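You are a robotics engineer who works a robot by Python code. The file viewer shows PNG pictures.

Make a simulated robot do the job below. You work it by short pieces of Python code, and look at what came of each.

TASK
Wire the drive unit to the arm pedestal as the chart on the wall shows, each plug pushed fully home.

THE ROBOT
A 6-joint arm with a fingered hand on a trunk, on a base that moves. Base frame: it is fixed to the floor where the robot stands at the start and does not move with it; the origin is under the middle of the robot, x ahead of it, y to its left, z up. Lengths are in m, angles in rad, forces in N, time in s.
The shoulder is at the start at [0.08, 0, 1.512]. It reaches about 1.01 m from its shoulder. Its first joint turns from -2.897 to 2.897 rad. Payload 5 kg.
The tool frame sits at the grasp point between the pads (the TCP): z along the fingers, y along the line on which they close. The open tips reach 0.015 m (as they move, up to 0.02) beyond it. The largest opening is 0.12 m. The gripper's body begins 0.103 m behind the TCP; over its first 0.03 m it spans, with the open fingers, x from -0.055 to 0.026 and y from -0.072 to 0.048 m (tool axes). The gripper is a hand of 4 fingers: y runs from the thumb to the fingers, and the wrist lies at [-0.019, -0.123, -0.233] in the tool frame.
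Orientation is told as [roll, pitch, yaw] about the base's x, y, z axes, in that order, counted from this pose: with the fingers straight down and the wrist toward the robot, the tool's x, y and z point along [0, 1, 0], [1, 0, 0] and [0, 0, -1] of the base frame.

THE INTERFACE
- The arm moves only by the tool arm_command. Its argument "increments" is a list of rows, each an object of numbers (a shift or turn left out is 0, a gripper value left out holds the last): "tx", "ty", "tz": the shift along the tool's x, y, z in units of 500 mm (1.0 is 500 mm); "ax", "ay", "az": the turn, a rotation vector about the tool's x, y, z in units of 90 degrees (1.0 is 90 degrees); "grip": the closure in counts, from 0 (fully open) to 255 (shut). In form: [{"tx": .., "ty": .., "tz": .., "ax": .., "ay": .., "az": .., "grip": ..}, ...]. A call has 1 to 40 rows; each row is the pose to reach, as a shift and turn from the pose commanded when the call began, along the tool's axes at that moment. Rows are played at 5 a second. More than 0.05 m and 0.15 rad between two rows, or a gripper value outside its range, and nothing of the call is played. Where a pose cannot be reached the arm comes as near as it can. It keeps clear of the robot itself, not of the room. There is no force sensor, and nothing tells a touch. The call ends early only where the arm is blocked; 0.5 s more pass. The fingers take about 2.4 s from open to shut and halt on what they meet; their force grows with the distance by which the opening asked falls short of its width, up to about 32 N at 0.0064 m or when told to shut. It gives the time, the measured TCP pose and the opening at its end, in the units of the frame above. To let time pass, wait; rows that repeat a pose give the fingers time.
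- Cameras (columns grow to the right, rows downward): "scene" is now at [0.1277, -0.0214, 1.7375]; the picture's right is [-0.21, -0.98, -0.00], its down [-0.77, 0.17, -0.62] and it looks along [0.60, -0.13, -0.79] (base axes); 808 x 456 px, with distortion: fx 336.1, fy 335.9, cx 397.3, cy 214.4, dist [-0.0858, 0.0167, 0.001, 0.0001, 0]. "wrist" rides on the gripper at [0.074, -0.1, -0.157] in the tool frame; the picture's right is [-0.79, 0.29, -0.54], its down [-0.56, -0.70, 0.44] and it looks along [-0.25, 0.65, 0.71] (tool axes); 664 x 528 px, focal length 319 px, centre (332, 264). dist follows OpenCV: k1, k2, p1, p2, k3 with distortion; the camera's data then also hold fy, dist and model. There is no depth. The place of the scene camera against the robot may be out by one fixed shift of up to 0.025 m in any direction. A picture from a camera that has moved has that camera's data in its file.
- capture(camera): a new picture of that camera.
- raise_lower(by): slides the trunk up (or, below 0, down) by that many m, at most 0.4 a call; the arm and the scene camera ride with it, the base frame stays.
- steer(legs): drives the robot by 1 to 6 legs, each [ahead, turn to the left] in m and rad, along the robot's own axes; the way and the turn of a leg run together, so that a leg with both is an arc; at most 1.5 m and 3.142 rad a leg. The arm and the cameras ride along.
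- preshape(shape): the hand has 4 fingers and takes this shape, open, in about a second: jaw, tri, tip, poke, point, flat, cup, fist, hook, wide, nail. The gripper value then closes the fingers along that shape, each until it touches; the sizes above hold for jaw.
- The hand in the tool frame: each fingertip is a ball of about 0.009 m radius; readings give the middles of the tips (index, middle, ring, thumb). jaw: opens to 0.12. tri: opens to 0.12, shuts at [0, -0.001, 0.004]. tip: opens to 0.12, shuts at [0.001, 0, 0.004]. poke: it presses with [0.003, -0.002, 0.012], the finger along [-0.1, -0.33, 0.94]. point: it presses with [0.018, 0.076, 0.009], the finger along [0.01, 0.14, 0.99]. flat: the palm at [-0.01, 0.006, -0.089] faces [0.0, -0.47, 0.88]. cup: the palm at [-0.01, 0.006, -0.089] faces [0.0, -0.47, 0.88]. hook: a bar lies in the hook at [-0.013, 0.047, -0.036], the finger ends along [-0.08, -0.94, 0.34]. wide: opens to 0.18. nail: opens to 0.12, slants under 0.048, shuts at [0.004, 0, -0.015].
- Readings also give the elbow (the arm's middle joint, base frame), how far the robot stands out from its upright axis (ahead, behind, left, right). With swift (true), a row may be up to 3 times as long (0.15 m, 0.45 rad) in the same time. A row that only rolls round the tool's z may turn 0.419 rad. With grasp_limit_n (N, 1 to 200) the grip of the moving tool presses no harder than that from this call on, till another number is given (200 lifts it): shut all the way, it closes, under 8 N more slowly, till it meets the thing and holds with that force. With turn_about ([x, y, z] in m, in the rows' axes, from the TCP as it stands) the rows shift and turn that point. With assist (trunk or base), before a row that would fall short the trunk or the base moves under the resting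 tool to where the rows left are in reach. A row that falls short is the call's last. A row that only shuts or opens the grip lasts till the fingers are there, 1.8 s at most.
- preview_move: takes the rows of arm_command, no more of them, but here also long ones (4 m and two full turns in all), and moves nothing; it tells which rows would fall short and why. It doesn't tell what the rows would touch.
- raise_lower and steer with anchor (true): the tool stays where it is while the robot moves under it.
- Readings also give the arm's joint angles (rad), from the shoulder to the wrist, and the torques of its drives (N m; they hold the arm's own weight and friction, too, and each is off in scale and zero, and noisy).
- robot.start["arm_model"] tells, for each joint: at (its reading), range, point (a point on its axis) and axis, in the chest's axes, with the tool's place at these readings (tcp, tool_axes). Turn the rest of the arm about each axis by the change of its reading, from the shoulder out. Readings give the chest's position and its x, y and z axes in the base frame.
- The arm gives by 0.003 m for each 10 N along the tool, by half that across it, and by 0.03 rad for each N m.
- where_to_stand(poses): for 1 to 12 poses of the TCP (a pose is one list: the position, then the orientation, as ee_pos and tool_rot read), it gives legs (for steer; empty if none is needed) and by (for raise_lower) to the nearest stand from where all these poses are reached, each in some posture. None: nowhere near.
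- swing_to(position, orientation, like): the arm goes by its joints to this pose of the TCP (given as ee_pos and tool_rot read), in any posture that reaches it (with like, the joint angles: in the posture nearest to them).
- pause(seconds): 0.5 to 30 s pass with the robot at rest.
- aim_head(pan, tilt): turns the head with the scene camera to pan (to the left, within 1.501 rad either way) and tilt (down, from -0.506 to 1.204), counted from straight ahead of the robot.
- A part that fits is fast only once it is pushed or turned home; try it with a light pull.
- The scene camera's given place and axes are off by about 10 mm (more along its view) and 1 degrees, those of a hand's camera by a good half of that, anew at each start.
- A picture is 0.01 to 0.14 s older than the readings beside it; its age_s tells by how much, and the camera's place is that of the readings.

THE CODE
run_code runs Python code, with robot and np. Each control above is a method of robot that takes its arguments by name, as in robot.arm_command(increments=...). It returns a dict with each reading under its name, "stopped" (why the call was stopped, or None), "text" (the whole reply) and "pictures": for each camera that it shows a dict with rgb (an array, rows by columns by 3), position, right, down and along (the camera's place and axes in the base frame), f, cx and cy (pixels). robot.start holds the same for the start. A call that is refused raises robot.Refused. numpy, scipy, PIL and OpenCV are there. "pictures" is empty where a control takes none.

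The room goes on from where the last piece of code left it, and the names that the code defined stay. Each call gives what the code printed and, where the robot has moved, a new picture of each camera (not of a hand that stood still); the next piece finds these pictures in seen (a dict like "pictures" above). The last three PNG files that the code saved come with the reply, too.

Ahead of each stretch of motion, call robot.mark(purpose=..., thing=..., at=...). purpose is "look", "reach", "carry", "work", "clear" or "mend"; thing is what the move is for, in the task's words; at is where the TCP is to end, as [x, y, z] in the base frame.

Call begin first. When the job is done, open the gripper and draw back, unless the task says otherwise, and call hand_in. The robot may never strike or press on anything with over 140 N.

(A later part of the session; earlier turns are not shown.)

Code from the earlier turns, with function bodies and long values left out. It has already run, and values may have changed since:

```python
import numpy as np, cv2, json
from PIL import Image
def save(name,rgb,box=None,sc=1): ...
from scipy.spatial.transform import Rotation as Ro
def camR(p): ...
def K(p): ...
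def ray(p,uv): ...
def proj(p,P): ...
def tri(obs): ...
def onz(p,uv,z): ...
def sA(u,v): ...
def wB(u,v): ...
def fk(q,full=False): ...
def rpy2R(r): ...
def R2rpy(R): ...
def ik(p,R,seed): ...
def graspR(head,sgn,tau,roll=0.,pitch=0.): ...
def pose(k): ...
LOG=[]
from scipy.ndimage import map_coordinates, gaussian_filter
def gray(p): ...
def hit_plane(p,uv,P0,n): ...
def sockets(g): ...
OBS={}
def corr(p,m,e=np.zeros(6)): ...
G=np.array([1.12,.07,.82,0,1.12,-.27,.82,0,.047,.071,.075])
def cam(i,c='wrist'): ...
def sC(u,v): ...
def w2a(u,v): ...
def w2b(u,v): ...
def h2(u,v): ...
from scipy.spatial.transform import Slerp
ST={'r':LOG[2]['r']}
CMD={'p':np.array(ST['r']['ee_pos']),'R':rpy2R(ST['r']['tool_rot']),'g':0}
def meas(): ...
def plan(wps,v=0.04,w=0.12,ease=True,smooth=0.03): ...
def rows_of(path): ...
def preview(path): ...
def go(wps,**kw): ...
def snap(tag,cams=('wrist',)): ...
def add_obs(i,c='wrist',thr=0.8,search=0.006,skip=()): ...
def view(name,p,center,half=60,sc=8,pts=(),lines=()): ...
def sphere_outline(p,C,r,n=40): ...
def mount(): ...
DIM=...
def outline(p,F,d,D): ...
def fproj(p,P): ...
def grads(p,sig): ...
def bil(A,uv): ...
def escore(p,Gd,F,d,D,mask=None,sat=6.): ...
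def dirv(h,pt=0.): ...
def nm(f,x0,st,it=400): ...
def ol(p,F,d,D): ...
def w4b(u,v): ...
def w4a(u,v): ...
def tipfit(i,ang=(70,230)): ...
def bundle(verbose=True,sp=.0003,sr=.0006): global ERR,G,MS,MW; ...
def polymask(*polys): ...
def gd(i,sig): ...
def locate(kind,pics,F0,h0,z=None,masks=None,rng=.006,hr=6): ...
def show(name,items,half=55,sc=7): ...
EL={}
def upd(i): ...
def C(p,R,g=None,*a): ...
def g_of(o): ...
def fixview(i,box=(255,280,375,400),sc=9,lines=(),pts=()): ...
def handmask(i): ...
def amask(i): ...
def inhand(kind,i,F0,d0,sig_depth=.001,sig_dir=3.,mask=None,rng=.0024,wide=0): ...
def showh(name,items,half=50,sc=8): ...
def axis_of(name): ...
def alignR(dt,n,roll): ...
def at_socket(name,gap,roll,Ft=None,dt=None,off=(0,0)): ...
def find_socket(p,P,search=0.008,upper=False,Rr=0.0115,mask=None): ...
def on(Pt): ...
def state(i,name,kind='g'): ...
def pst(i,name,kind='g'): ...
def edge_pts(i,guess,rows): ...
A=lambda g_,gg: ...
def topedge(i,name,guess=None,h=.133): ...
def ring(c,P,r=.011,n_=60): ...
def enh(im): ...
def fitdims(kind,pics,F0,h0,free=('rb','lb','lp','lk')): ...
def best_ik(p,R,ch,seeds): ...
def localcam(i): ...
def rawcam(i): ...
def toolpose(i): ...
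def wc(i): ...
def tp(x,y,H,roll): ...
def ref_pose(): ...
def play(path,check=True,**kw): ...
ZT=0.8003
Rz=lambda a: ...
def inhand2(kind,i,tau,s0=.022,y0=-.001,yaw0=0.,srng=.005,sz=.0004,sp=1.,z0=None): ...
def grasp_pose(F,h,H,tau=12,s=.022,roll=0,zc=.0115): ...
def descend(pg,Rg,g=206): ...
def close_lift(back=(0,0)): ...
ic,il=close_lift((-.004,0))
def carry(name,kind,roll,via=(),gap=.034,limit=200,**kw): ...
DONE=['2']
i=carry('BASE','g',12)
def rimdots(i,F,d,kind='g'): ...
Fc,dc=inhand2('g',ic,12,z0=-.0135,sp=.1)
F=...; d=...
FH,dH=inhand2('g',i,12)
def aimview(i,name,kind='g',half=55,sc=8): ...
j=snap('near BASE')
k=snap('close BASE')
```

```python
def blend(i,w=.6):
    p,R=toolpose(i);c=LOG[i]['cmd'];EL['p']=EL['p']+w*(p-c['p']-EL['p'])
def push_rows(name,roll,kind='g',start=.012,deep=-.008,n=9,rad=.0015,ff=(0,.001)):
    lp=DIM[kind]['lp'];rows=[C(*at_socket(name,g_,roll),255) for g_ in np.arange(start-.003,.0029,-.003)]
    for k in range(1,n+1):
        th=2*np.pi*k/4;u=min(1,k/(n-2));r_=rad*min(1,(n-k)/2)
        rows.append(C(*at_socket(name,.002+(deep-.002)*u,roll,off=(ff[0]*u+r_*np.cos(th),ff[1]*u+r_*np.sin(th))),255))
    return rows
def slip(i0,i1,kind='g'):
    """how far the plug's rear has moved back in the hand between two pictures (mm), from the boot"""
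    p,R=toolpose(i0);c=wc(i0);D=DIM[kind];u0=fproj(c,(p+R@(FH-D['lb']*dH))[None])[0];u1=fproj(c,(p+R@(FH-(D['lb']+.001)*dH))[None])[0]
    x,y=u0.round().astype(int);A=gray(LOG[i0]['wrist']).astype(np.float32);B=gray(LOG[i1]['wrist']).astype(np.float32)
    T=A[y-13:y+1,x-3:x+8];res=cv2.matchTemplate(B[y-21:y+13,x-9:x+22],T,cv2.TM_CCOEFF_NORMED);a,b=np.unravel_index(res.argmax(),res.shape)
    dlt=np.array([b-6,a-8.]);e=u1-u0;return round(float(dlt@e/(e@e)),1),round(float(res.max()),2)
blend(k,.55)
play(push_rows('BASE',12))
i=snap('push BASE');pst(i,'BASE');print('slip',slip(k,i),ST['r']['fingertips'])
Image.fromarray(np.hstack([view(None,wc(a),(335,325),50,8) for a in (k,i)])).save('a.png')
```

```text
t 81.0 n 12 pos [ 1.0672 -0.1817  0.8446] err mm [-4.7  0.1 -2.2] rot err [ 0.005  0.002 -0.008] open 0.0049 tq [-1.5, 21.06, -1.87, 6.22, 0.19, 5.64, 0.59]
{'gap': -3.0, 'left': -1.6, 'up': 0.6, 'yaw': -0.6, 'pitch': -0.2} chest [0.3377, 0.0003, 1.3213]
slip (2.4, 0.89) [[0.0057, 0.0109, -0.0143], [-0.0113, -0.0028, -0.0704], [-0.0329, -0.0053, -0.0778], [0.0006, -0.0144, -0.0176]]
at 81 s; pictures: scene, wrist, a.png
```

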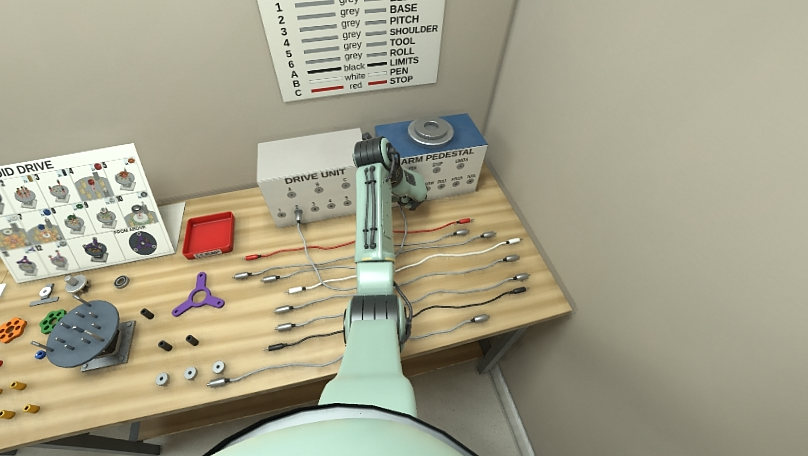

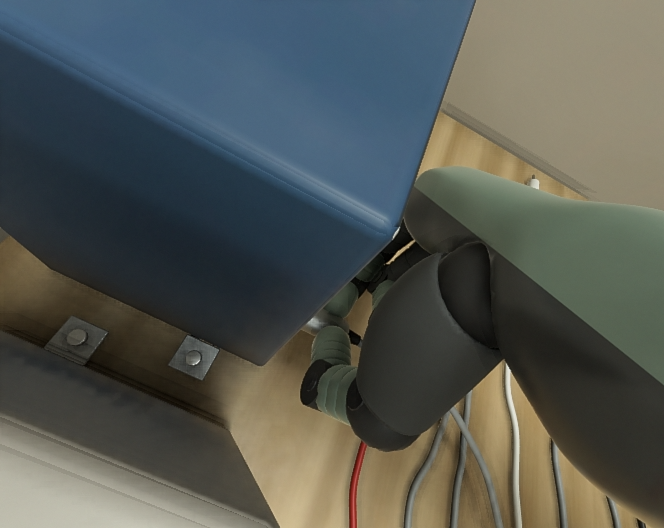

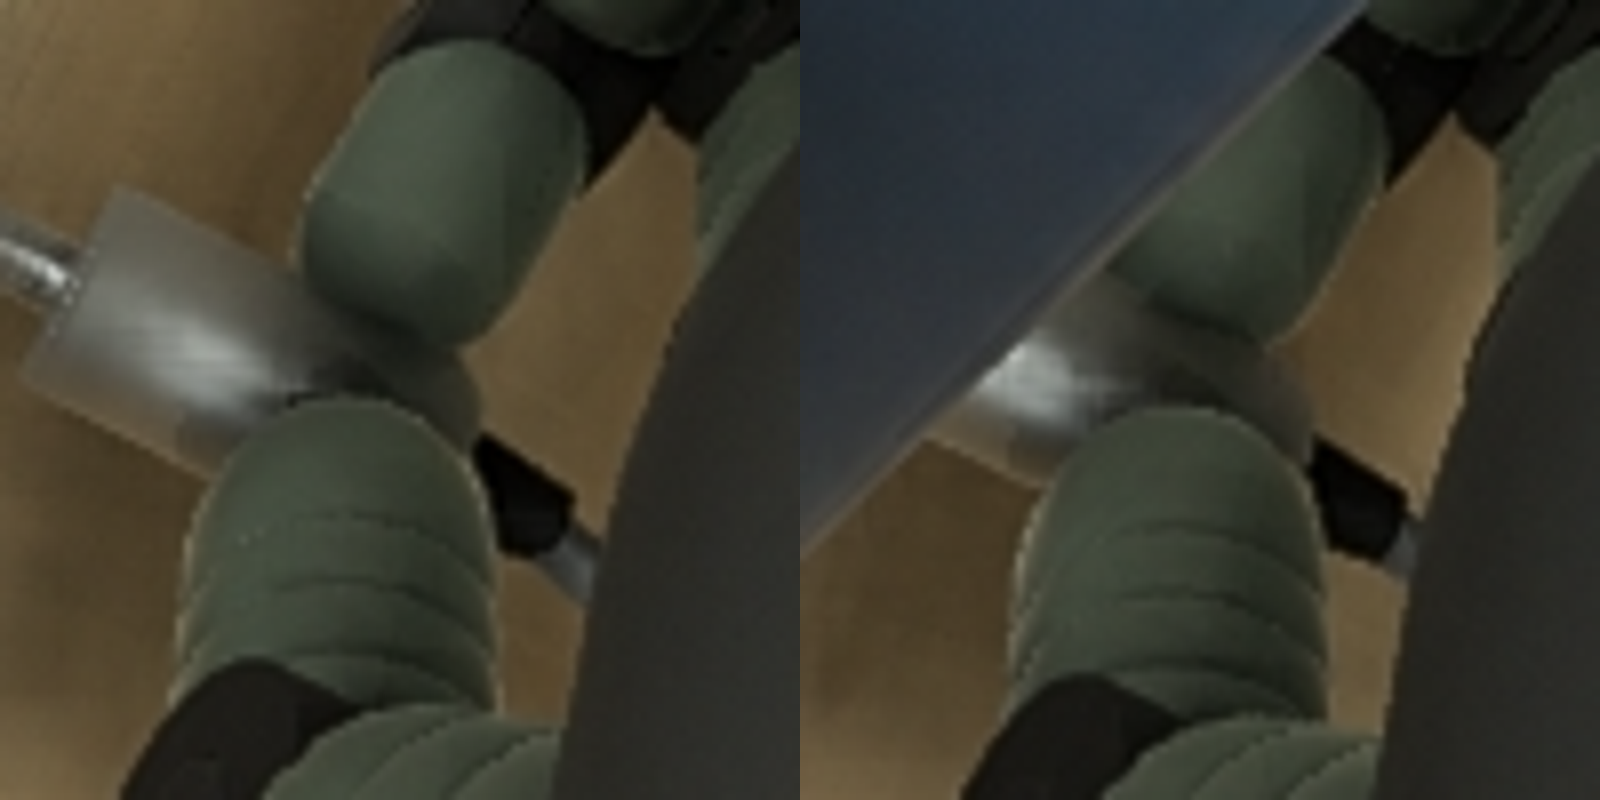

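```python
def pull(name,roll,k,kind='g',to=.002):
    robot.mark(purpose="work",thing="light pull on the plug in "+name,at=[float(v) for v in at_socket(name,0,roll)[0]])
    play([C(*at_socket(name,g_,roll),255) for g_ in (-.004,-.001,to)])
    i=snap('pull '+name);st=state(i,name,kind);dt=LOG[i]['r']['joint torques'][5]-LOG[k]['r']['joint torques'][5]
    print('pull: hand gap',st['gap'],'slip',slip(k,i,kind),'dJ6',round(dt,2),'left',st['left'],'up',st['up']);return i,dt
i,dt=pull('BASE',12,k)
```

```text
t 81.9 n 3 pos [ 1.0639 -0.1807  0.8458] err mm [ 2.   1.3 -0. ] rot err [ 0.003 -0.003 -0.001] open 0.0049 tq [1.42, 14.67, -1.75, 4.55, -1.33, -0.93, 0.02]
pull: hand gap -0.8 slip (1.1, 0.91) dJ6 -1.8 left -0.1 up 0.4
at 82 s; pictures: scene, wrist
```

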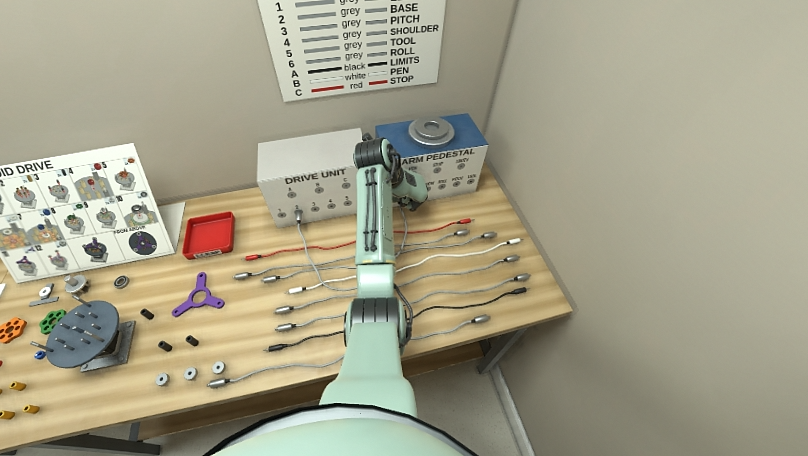

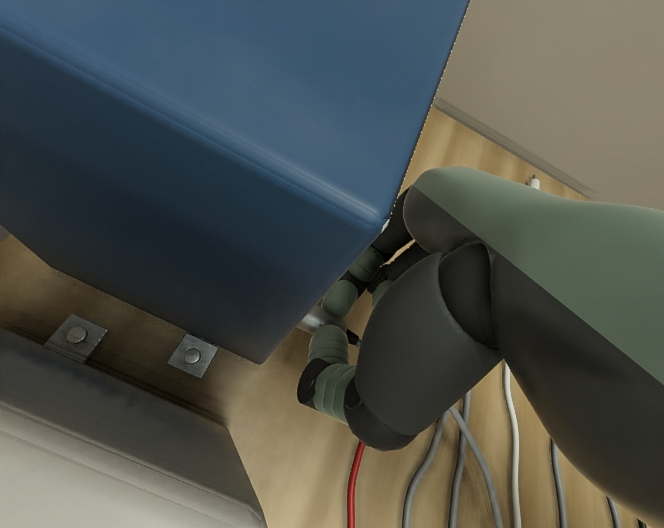

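```python
DONE.append('BASE')
def release_rows(name,roll,g=206):
    p0,R0_=C(*at_socket(name,-.001,roll))[:2];u=-R0_[:,2]*.5+np.array([0,0,.5]);u/=np.linalg.norm(u)
    return [(p0,R0_,255),(p0,R0_,g),(p0+u*.007,R0_,g),(p0+u*.02+[-.003,0,0],R0_,g)]
def chain(first,wps,**kw):
    sv=dict(CMD);CMD['p'],CMD['R'],CMD['g']=first[-1][:3]
    try: rest=plan(wps,**kw)
    finally: CMD.update(sv)
    return list(first)+rest
def pre_of(pg,Rg): return pg+Rg@np.array([-.008,0,0])+[0,0,.04]
def look_plug(kind,F0,h0,rng=.0048,hr=6,name='a.png'):
    i=snap('pre grasp');add_obs(i,thr=.86,skip=DONE);localcam(i);upd(i)
    F,h,s_=locate(kind,[i],np.array([F0[0],F0[1],ZT+DIM[kind]['rb']]),h0,ZT+DIM[kind]['rb'],[amask(i)],rng=rng,hr=hr);print('plug',F,np.degrees(h).round(1),round(s_,1),len(OBS[(i,'wrist')]),'sockets')
    show(name,[(i,kind,F,dirv(h))],60,7);return F,h
F0=np.array([.943,.269,.808]);h0=np.radians(91)
pg,Rg=grasp_pose(F0,h0,88,zc=.0135);pre=pre_of(pg,Rg)
robot.mark(purpose="reach",thing="left plug of the second grey lead",at=[float(v) for v in pg])
path=chain(release_rows('BASE',12),[C(np.array([1.015,-.16,.905]),graspR(5,1,12,8),202),C(np.array([.955,.1,.89]),graspR(62,1,12,0),200),C(pre+[0,-.008,.004],Rg,200)],v=.042)+[C(pre,Rg,200)]
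play(path)
Fb,hb=look_plug('g',F0,h0)
```

```text
t 86.9 n 19 pos [0.9438 0.2363 0.8343] err mm [-0.6 -1.4 -2.2] rot err [ 0.     0.005 -0.006] open 0.0241 tq [0.63, 10.3, -1.17, 5.17, -0.04, 1.83, 0.36]
plug [0.9406 0.2696 0.8083] 85.8 32.9 0 sockets
at 87 s; pictures: scene, wrist, a.png
```

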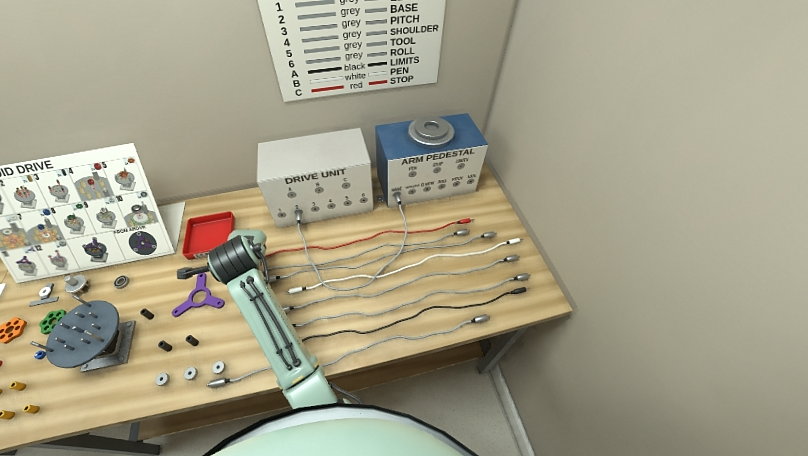

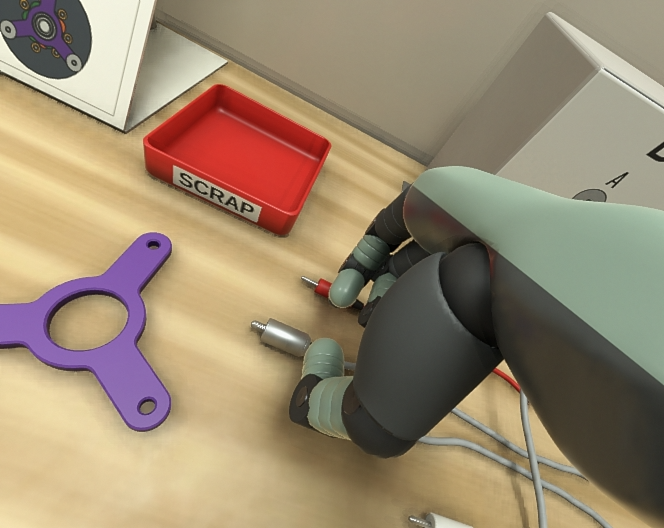

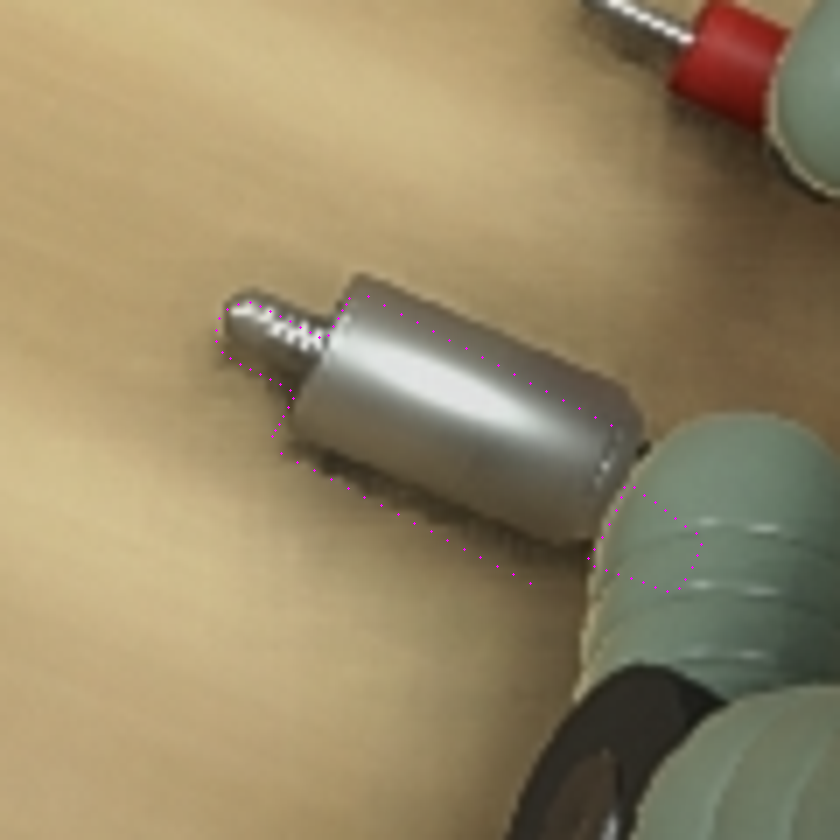

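```python
POL={'on':False}
def escore(p,Gd,F,d,D,mask=None,sat=6.):
    P,T,I=outline(p,F,d,D);uv=fproj(p,P);t=fproj(p,P+1e-4*T/np.linalg.norm(T,axis=1)[:,None])-uv;t/=np.linalg.norm(t,axis=1)[:,None]+1e-12
    g=bil(Gd,uv).reshape(-1,3,2);nn=np.c_[-t[:,1],t[:,0]];gN=g[:,:,0]*nn[:,:1]+g[:,:,1]*nn[:,1:]
    gn=np.linalg.norm(gN,axis=1);gt=np.linalg.norm(g[:,:,0]*t[:,:1]+g[:,:,1]*t[:,1:],axis=1)
    e=np.maximum(gn-0.7*gt,0);e=e/(e+sat)
    s_=(P-F)@d;rad=P-F-np.outer(s_,d);out=np.sign(((uv-fproj(p,P-.3*rad))*nn).sum(1));L=gN[:,0]*out
    want=np.where(I==4,1,0)
    if POL['on'] and D['rb']>.007:
        want=np.where((I==2)|(I==0),np.where(rad[:,2]>0,1,-1),want)
    e=np.where(want*L<0,.2*e,e)
    ok=(uv[:,0]>1)&(uv[:,0]<Gd.shape[1]-2)&(uv[:,1]>1)&(uv[:,1]<Gd.shape[0]-2);w=ok*1.
    if mask is not None: w=w*(1-bil(mask[:,:,None],uv)[:,0])
    return (e*w).sum()+0.18*(1-w).sum()
_locate=locate
def locate(*a,**k):
    POL['on']=True
    try: return _locate(*a,**k)
    finally: POL['on']=False
i=len(LOG)-1
Fb,hb,s_=locate('g',[i],np.array([.943,.269,.8083]),h0,ZT+.008,[amask(i)],rng=.0036,hr=6);print(Fb,np.degrees(hb),s_)
F13,h13,s_=locate('g',[13],np.array([1.045,.237,.8083]),h0,ZT+.008,[amask(13)],rng=.0036,hr=6);print(F13,np.degrees(h13),s_)
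show('a.png',[(i,'g',Fb,dirv(hb)),(13,'g',F13,dirv(h13))],50,7)
```

```text
[0.9427 0.2698 0.8083] 90.66368649063328 35.79558203884771
[1.0461 0.2345 0.8083] 89.41950376653571 25.12652236270206
at 87 s; pictures: a.png
```

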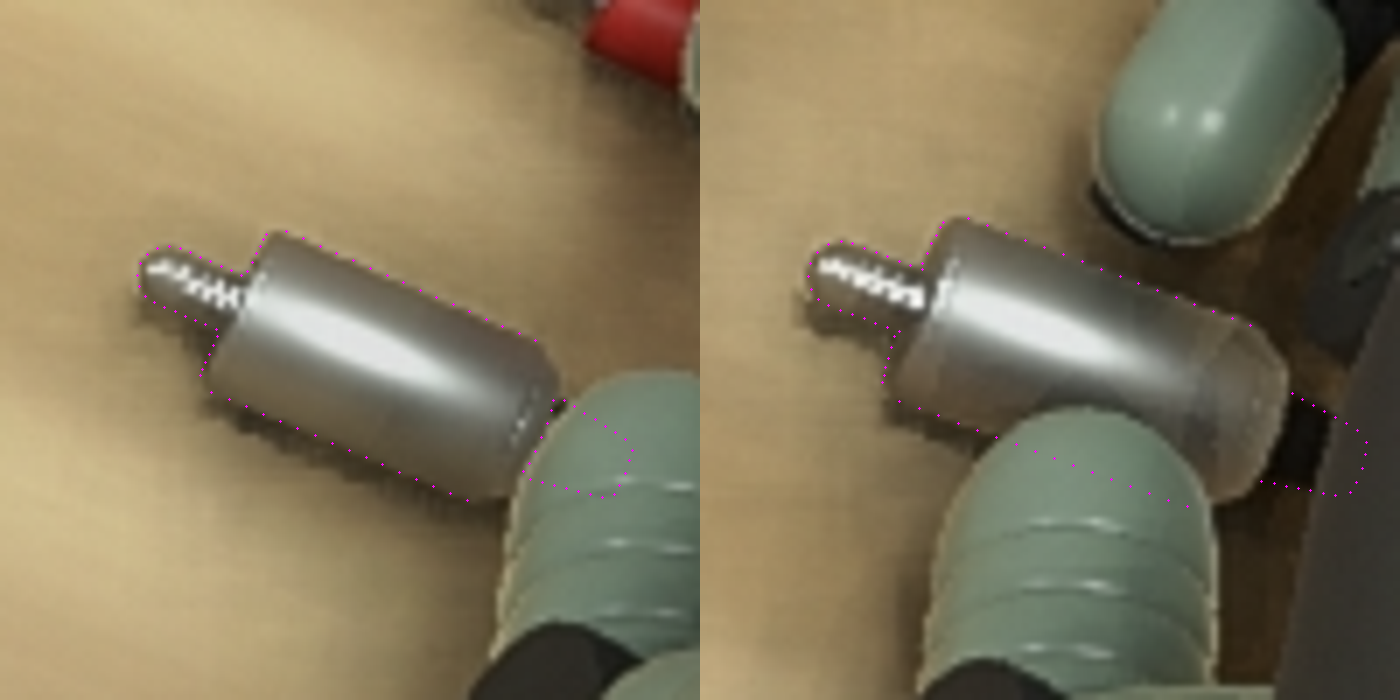

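```python
def pick(kind,F,h,H,tau=12,s=.021,roll=0,zc=.0135,g=206,back=(0,0),lift=.03):
    pg,Rg=grasp_pose(F,h,H,tau,s,roll,zc);rows=descend(pg,Rg,g);p0,R0_,_=rows[-1]
    play(rows);i=snap('down');pr_=(toolpose(i)[0]-pg)*1e3;print('down off',pr_.round(1))
    if pr_[2]>3.5 or np.abs(pr_[:2]).max()>4: raise RuntimeError('hand is off at the grasp')
    play([(p0,R0_,255)]+[(p0+[back[0]*u,back[1]*u,dz],R0_,255) for dz,u in ((.006,0),(.014,.1),(.022,.5),(lift,1))],grasp_limit_n=5)
    il=snap('lifted');upd(il)
    if ST['r']['opening']<(.004 if kind=='g' else .0008): print('NOTHING HELD?')
    return il
il=pick('g',Fb,hb,89)
FH,dH=inhand2('g',il,12,s0=.021)
if ST['r']['opening']>.004:
    i=carry('1','g',-8,via=[(np.array([.975,.19,.85]),alignR(dH,dirv(np.radians(45)),-3))])
    FH,dH=inhand2('g',i,12,s0=.021);pst(i,'1')
    Image.fromarray(aimview(i,'1')).save('a.png')
```

```text
t 88.5 n 6 pos [0.9448 0.2509 0.7984] err mm [ 0.4  1.1 -0.6] rot err [-0.001 -0.001  0.001] open 0.0236 tq [0.58, 10.83, -1.71, 4.74, -0.23, 1.65, 0.21]
down off [0.6 1.7 0.9]
t 90.7 n 5 pos [0.9452 0.2507 0.8285] err mm [ 0.8  0.9 -0.5] rot err [-0.001 -0.001  0.001] open 0.0071 tq [0.21, 11.0, -1.59, 5.0, -0.28, 1.79, 0.28]
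in hand: s 16.7 y -3.6 yaw 0.0 dz -0.0 dpitch -0.1 score 35.6
t 94.3 n 15 pos [1.0275 0.1345 0.8467] err mm [ 0.2  1.9 -0.2] rot err [0.001 0.001 0.002] open 0.0046 tq [0.32, 16.9, -1.88, 4.7, -1.72, -0.27, 0.24]
{'A': 0.88}
local [0. 0. 0. 0. 0. 0.] [0.0063, 0.0116, -0.0143] [0.0025, -0.0158, -0.0161]
in hand: s 16.9 y -3.4 yaw -0.7 dz 0.1 dpitch -0.2 score 30.6
{'gap': 34.7, 'left': 0.9, 'up': 1.4, 'yaw': 0.8, 'pitch': -0.1} chest [0.339, -0.0001, 1.3211]
at 94 s; pictures: scene, wrist, a.png
```

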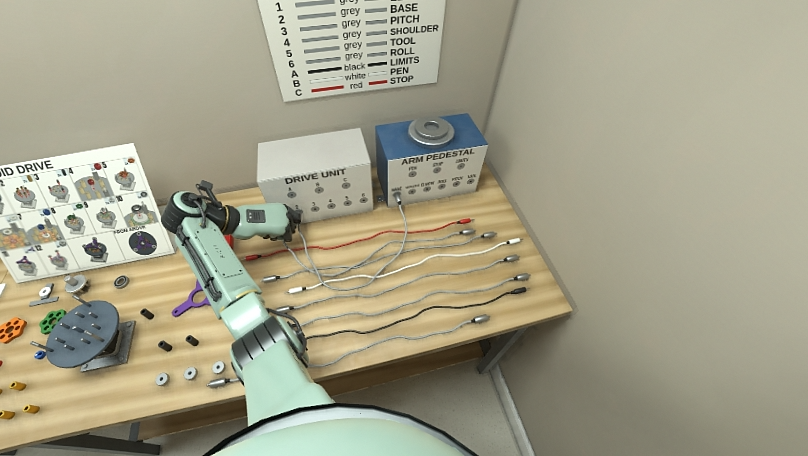

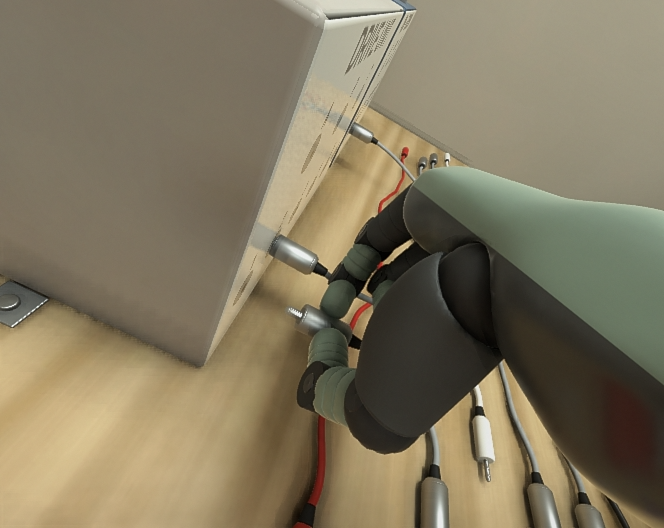

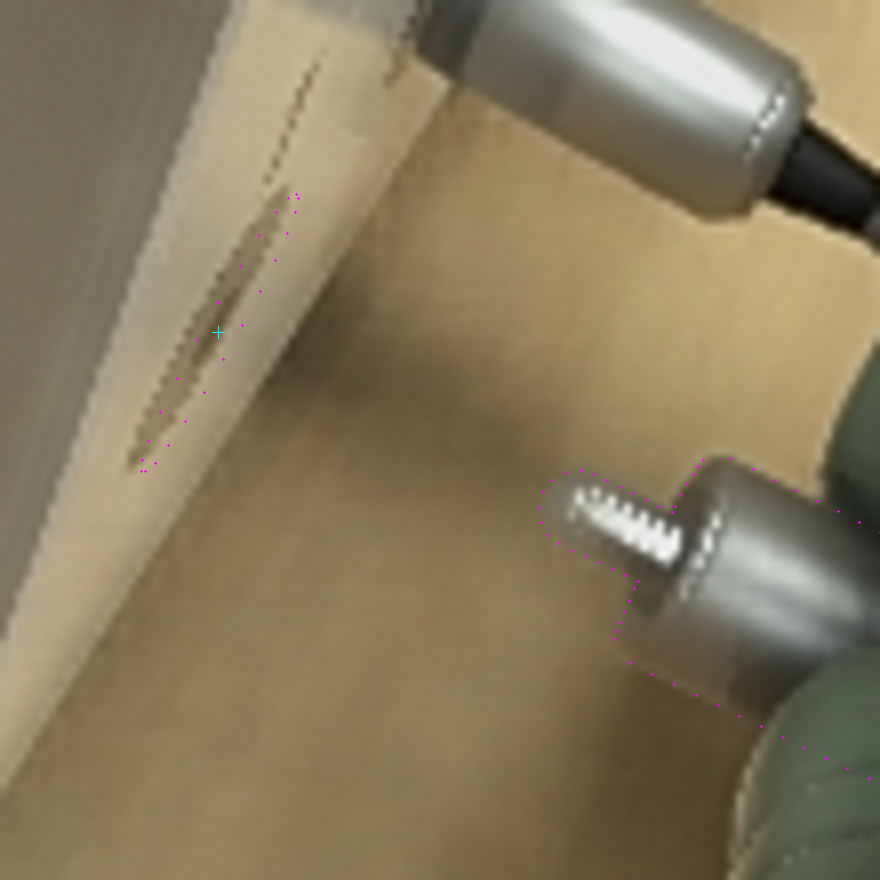

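```python
import inspect
print(rimdots(i,FH,dH))
res={}
for tau in (12,6,0,-5):
    F_,d_=inhand2('g',i,tau,s0=.017,y0=-.003,yaw0=-0.05*(12-tau)/6,srng=.004,sz=.0008,sp=1.)
    print(tau,rimdots(i,F_,d_)); res[tau]=(F_,d_)
F_,d_=inhand2('g',i,6,s0=.017,y0=-.003,yaw0=-0.05,srng=.004,sz=.001,sp=10.);print(rimdots(i,F_,d_),F_,d_)
p,R=toolpose(i)
show('a.png',[(i,'g',p+R@res[t][0],R@res[t][1]) for t in (12,6,0)],45,8)
c=wc(i);uv=fproj(c,(p+R@FH)[None])[0];print(uv)
save('b.png',LOG[i]['wrist']['rgb'],(int(uv[0]-70),int(uv[1]-50),int(uv[0]+70),int(uv[1]+50)),8)
```

```text
(np.float64(-1.8), -0.092)
in hand: s 16.8 y -3.3 yaw -0.7 dz 0.2 dpitch -0.2 score 30.7
12 (np.float64(-1.7), -0.093)
in hand: s 16.6 y -3.3 yaw -4.6 dz 0.2 dpitch -0.2 score 32.0
6 (np.float64(-0.2), -0.218)
in hand: s 16.5 y -3.4 yaw -7.8 dz 0.0 dpitch 0.1 score 32.9
0 (np.float64(1.3), -0.331)
in hand: s 16.7 y -3.3 yaw -10.4 dz 0.1 dpitch 0.2 score 31.5
-5 (np.float64(2.5), -0.422)
in hand: s 16.4 y -3.4 yaw -7.4 dz 0.1 dpitch -5.2 score 32.7
(np.float64(1.1), -0.316) [ 0.0203 -0.0055 -0.009 ] [ 0.9916 -0.1284  0.0147]
[299.3676 315.3824]
at 94 s; pictures: b.png
```

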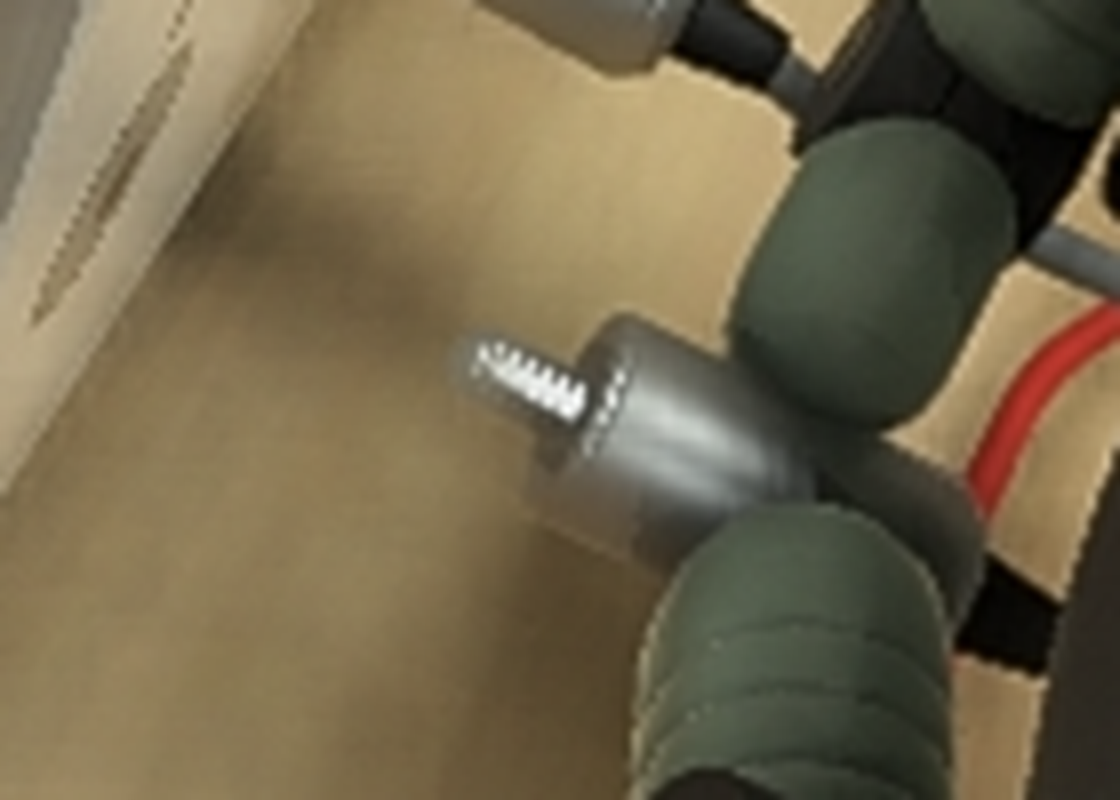

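```python
FH,dH=inhand2('g',i,5.5,s0=.0166,y0=-.0033,yaw0=-0.08,srng=.002,sz=.0008,sp=1.)
pst(i,'1')
name,roll='1',-8
robot.mark(purpose="work",thing="push the plug into socket 1",at=[float(v) for v in at_socket(name,0,roll)[0]])
pe,Re=at_socket(name,.022,roll)
print(np.degrees(Ro.from_matrix((EL['R']@CMD['R']).T@Re).magnitude()))
Rs=Slerp([0,1],Ro.from_matrix([EL['R']@CMD['R'],Re]))
rows=[]
for g_,u in ((.031,.4),(.027,.8),(.023,1),(.020,1)):
    R_=Rs(u).as_matrix();S_=sockets(G)[name]-g_*axis_of(name)
    rows.append(C(S_-R_@FH,R_,255))
play(rows)
j=snap('near 1');print(add_obs(j,thr=.84,skip=DONE));print(localcam(j)[1]*1e3);upd(j);pst(j,name);print(slip(i,j),rimdots(j,FH,dH))
im=aimview(j,name)
from PIL import Image
Image.fromarray(im).save('a.png') if isinstance(im,np.ndarray) else im.save('a.png')
```

```text
in hand: s 16.5 y -3.3 yaw -4.9 dz 0.2 dpitch -0.2 score 32.0
{'gap': 35.3, 'left': 3.1, 'up': 3.9, 'yaw': 5.8, 'pitch': 5.7} chest [0.339, -0.0001, 1.3211]
8.209551650604215
t 95.6 n 4 pos [1.0408 0.1328 0.8446] err mm [-0.2 -0.1 -1.1] rot err [ 0.005 -0.001 -0.002] open 0.0053 tq [0.94, 18.4, -1.65, 4.07, -1.54, -0.44, 0.37]
{}
[0. 0. 0. 0. 0. 0.]
{'gap': 19.9, 'left': -1.5, 'up': -0.4, 'yaw': -0.1, 'pitch': 0.2} chest [0.339, -0.0, 1.3211]
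(3.4, 0.81) (np.float64(0.7), -0.228)
at 96 s; pictures: scene, wrist, a.png
```

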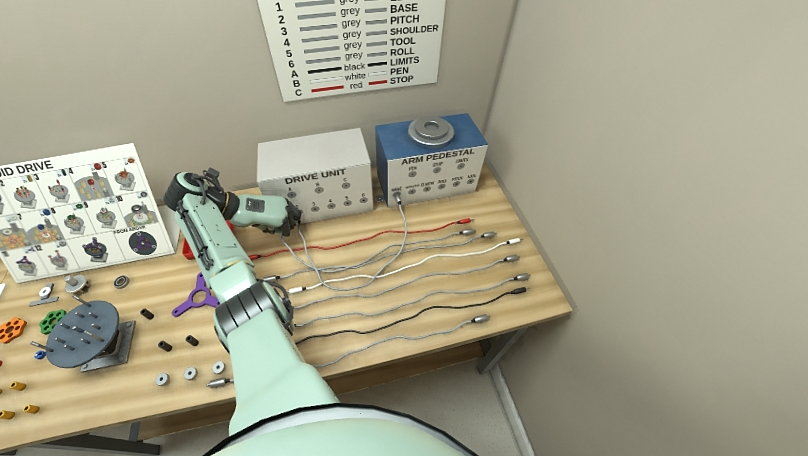

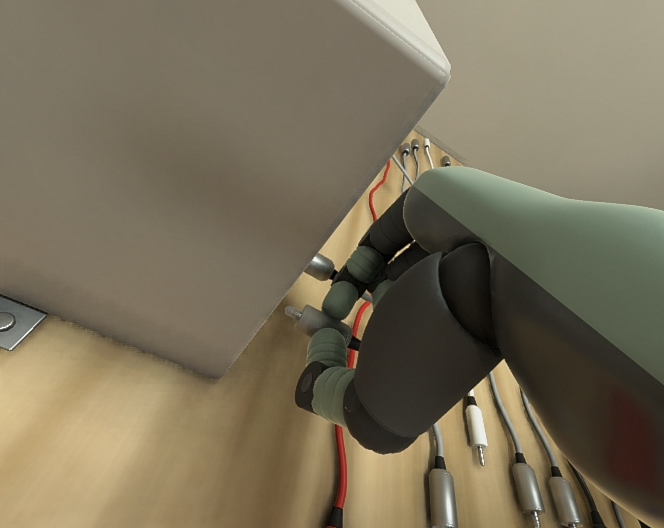

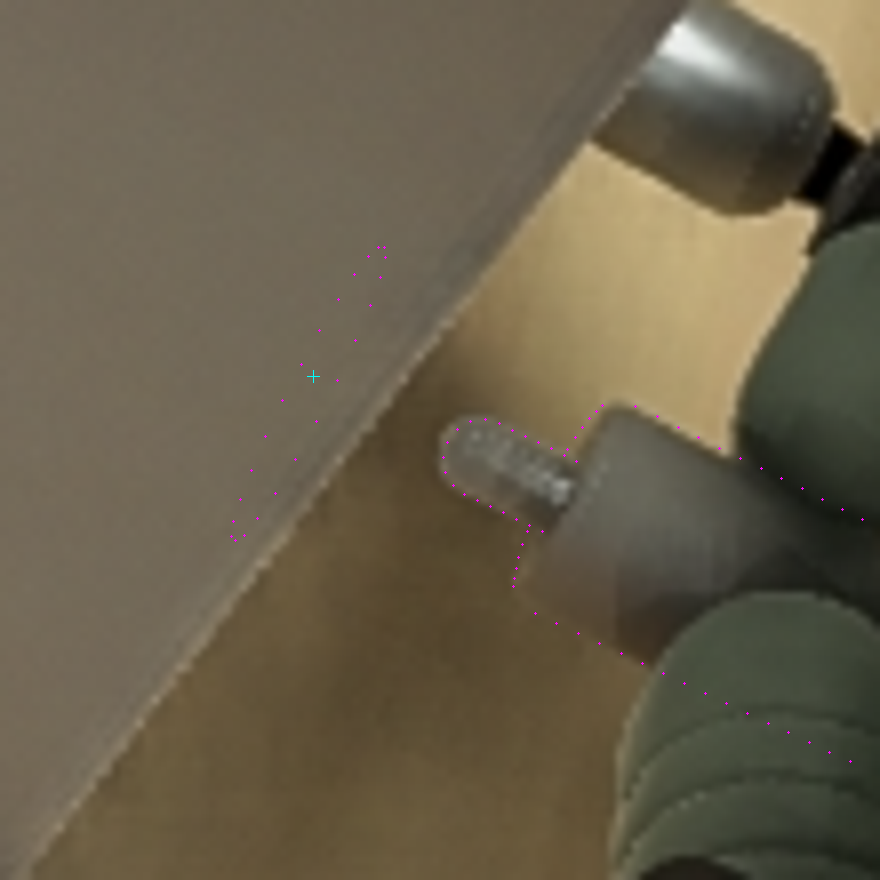

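```python
play([C(*at_socket(name,g_,roll),255) for g_ in (.016,.012)])
k=snap('at 1');pst(k,name);blend(k,.55)
play(push_rows(name,roll,deep=-.007))
j=snap('pushed 1');pst(j,name);print(slip(k,j))
def sv(im,n='a.png'):
    (Image.fromarray(im) if isinstance(im,np.ndarray) else im).save(n)
sv(aimview(j,name))
```

```text
t 96.4 n 2 pos [1.0493 0.1356 0.8456] err mm [ 0.4  1.2 -0.6] rot err [-0.001 -0.004 -0.005] open 0.0054 tq [0.27, 18.13, -1.88, 4.23, -1.73, -0.85, 0.33]
{'gap': 11.8, 'left': 1.3, 'up': -1.1, 'yaw': -0.2, 'pitch': 0.1} chest [0.3391, -0.0001, 1.3211]
t 98.9 n 12 pos [1.064  0.1339 0.8458] err mm [-3.7 -0.1 -2.1] rot err [-0.002 -0.003 -0.001] open 0.0047 tq [2.82, 22.01, -1.68, 5.91, -3.13, 2.65, 0.74]
{'gap': -3.2, 'left': -0.7, 'up': -0.1, 'yaw': 0.0, 'pitch': 0.0} chest [0.3389, 0.0012, 1.3217]
(2.3, 0.95)
at 99 s; pictures: scene, wrist, a.png
```

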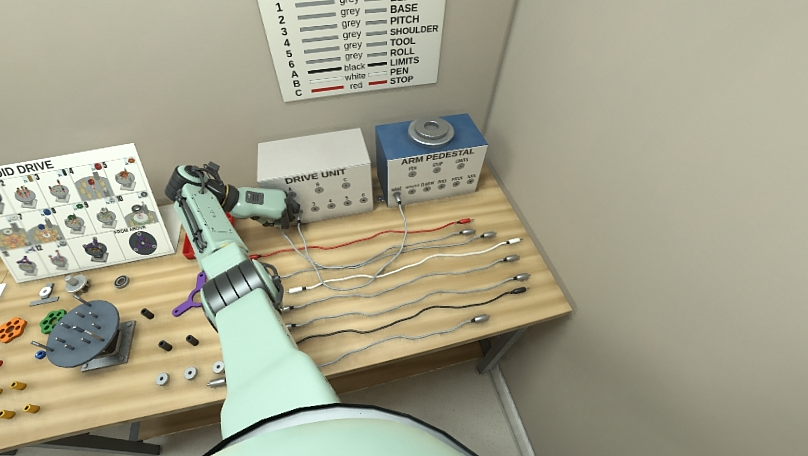

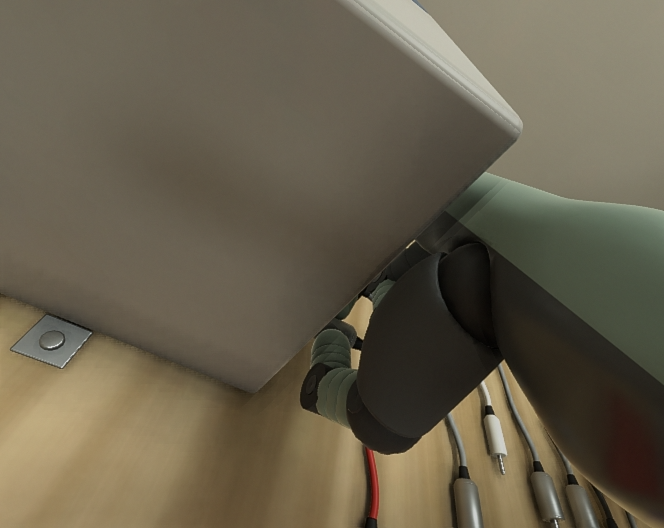

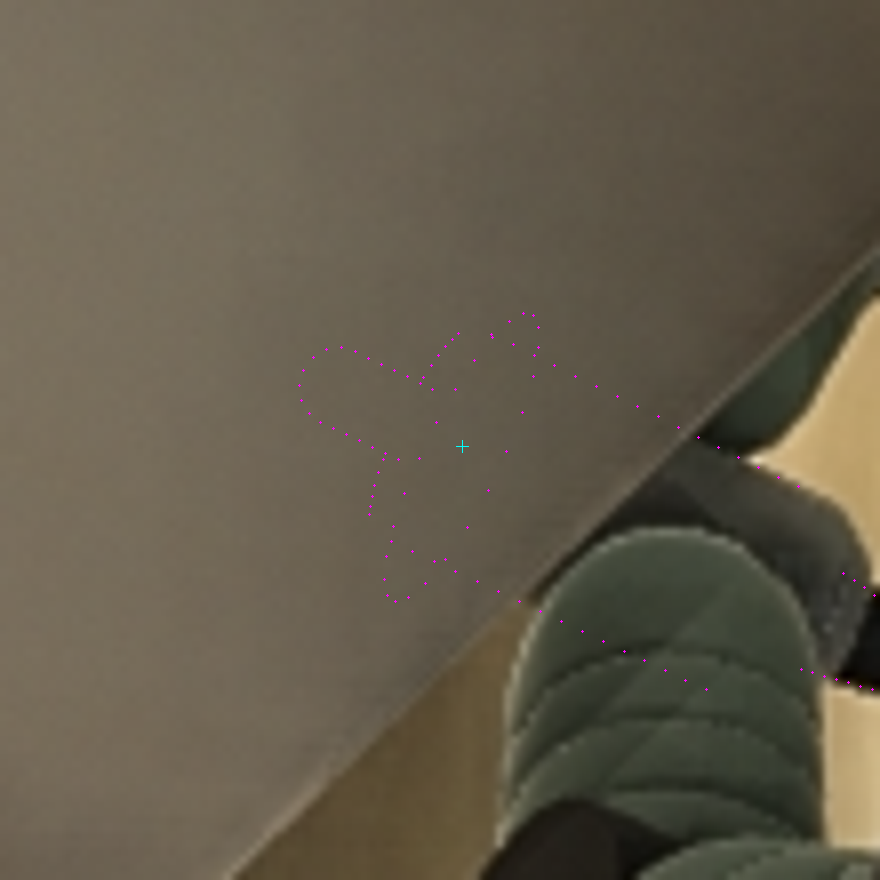

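```python
j2,dt=pull(name,roll,k)
sv(aimview(j2,name))
c=cam(j2,'scene');save('b.png',LOG[j2]['scene']['rgb'],(200,180,560,400),3)
```

```text
t 99.8 n 3 pos [1.0621 0.1354 0.8456] err mm [ 3.4  1.5 -1.3] rot err [-0.001 -0.005  0.001] open 0.0047 tq [0.46, 17.79, -1.84, 3.76, -1.54, -2.72, 0.26]
pull: hand gap -0.7 slip (1.1, 0.97) dJ6 -1.87 left 0.4 up -0.4
Traceback (most recent call last):
  File "code73", line 3, in <module>
    c=cam(j2,'scene');save('b.png',LOG[j2]['scene']['rgb'],(200,180,560,400),3)
  File "code10", line 4, in cam
    return corr(LOG[i][c],MW if c=='wrist' else MS,ERR.get((i,c),np.zeros(6)))
                ~~~~~~^^^
KeyError: 'scene'
at 100 s; pictures: scene, wrist, a.png
```

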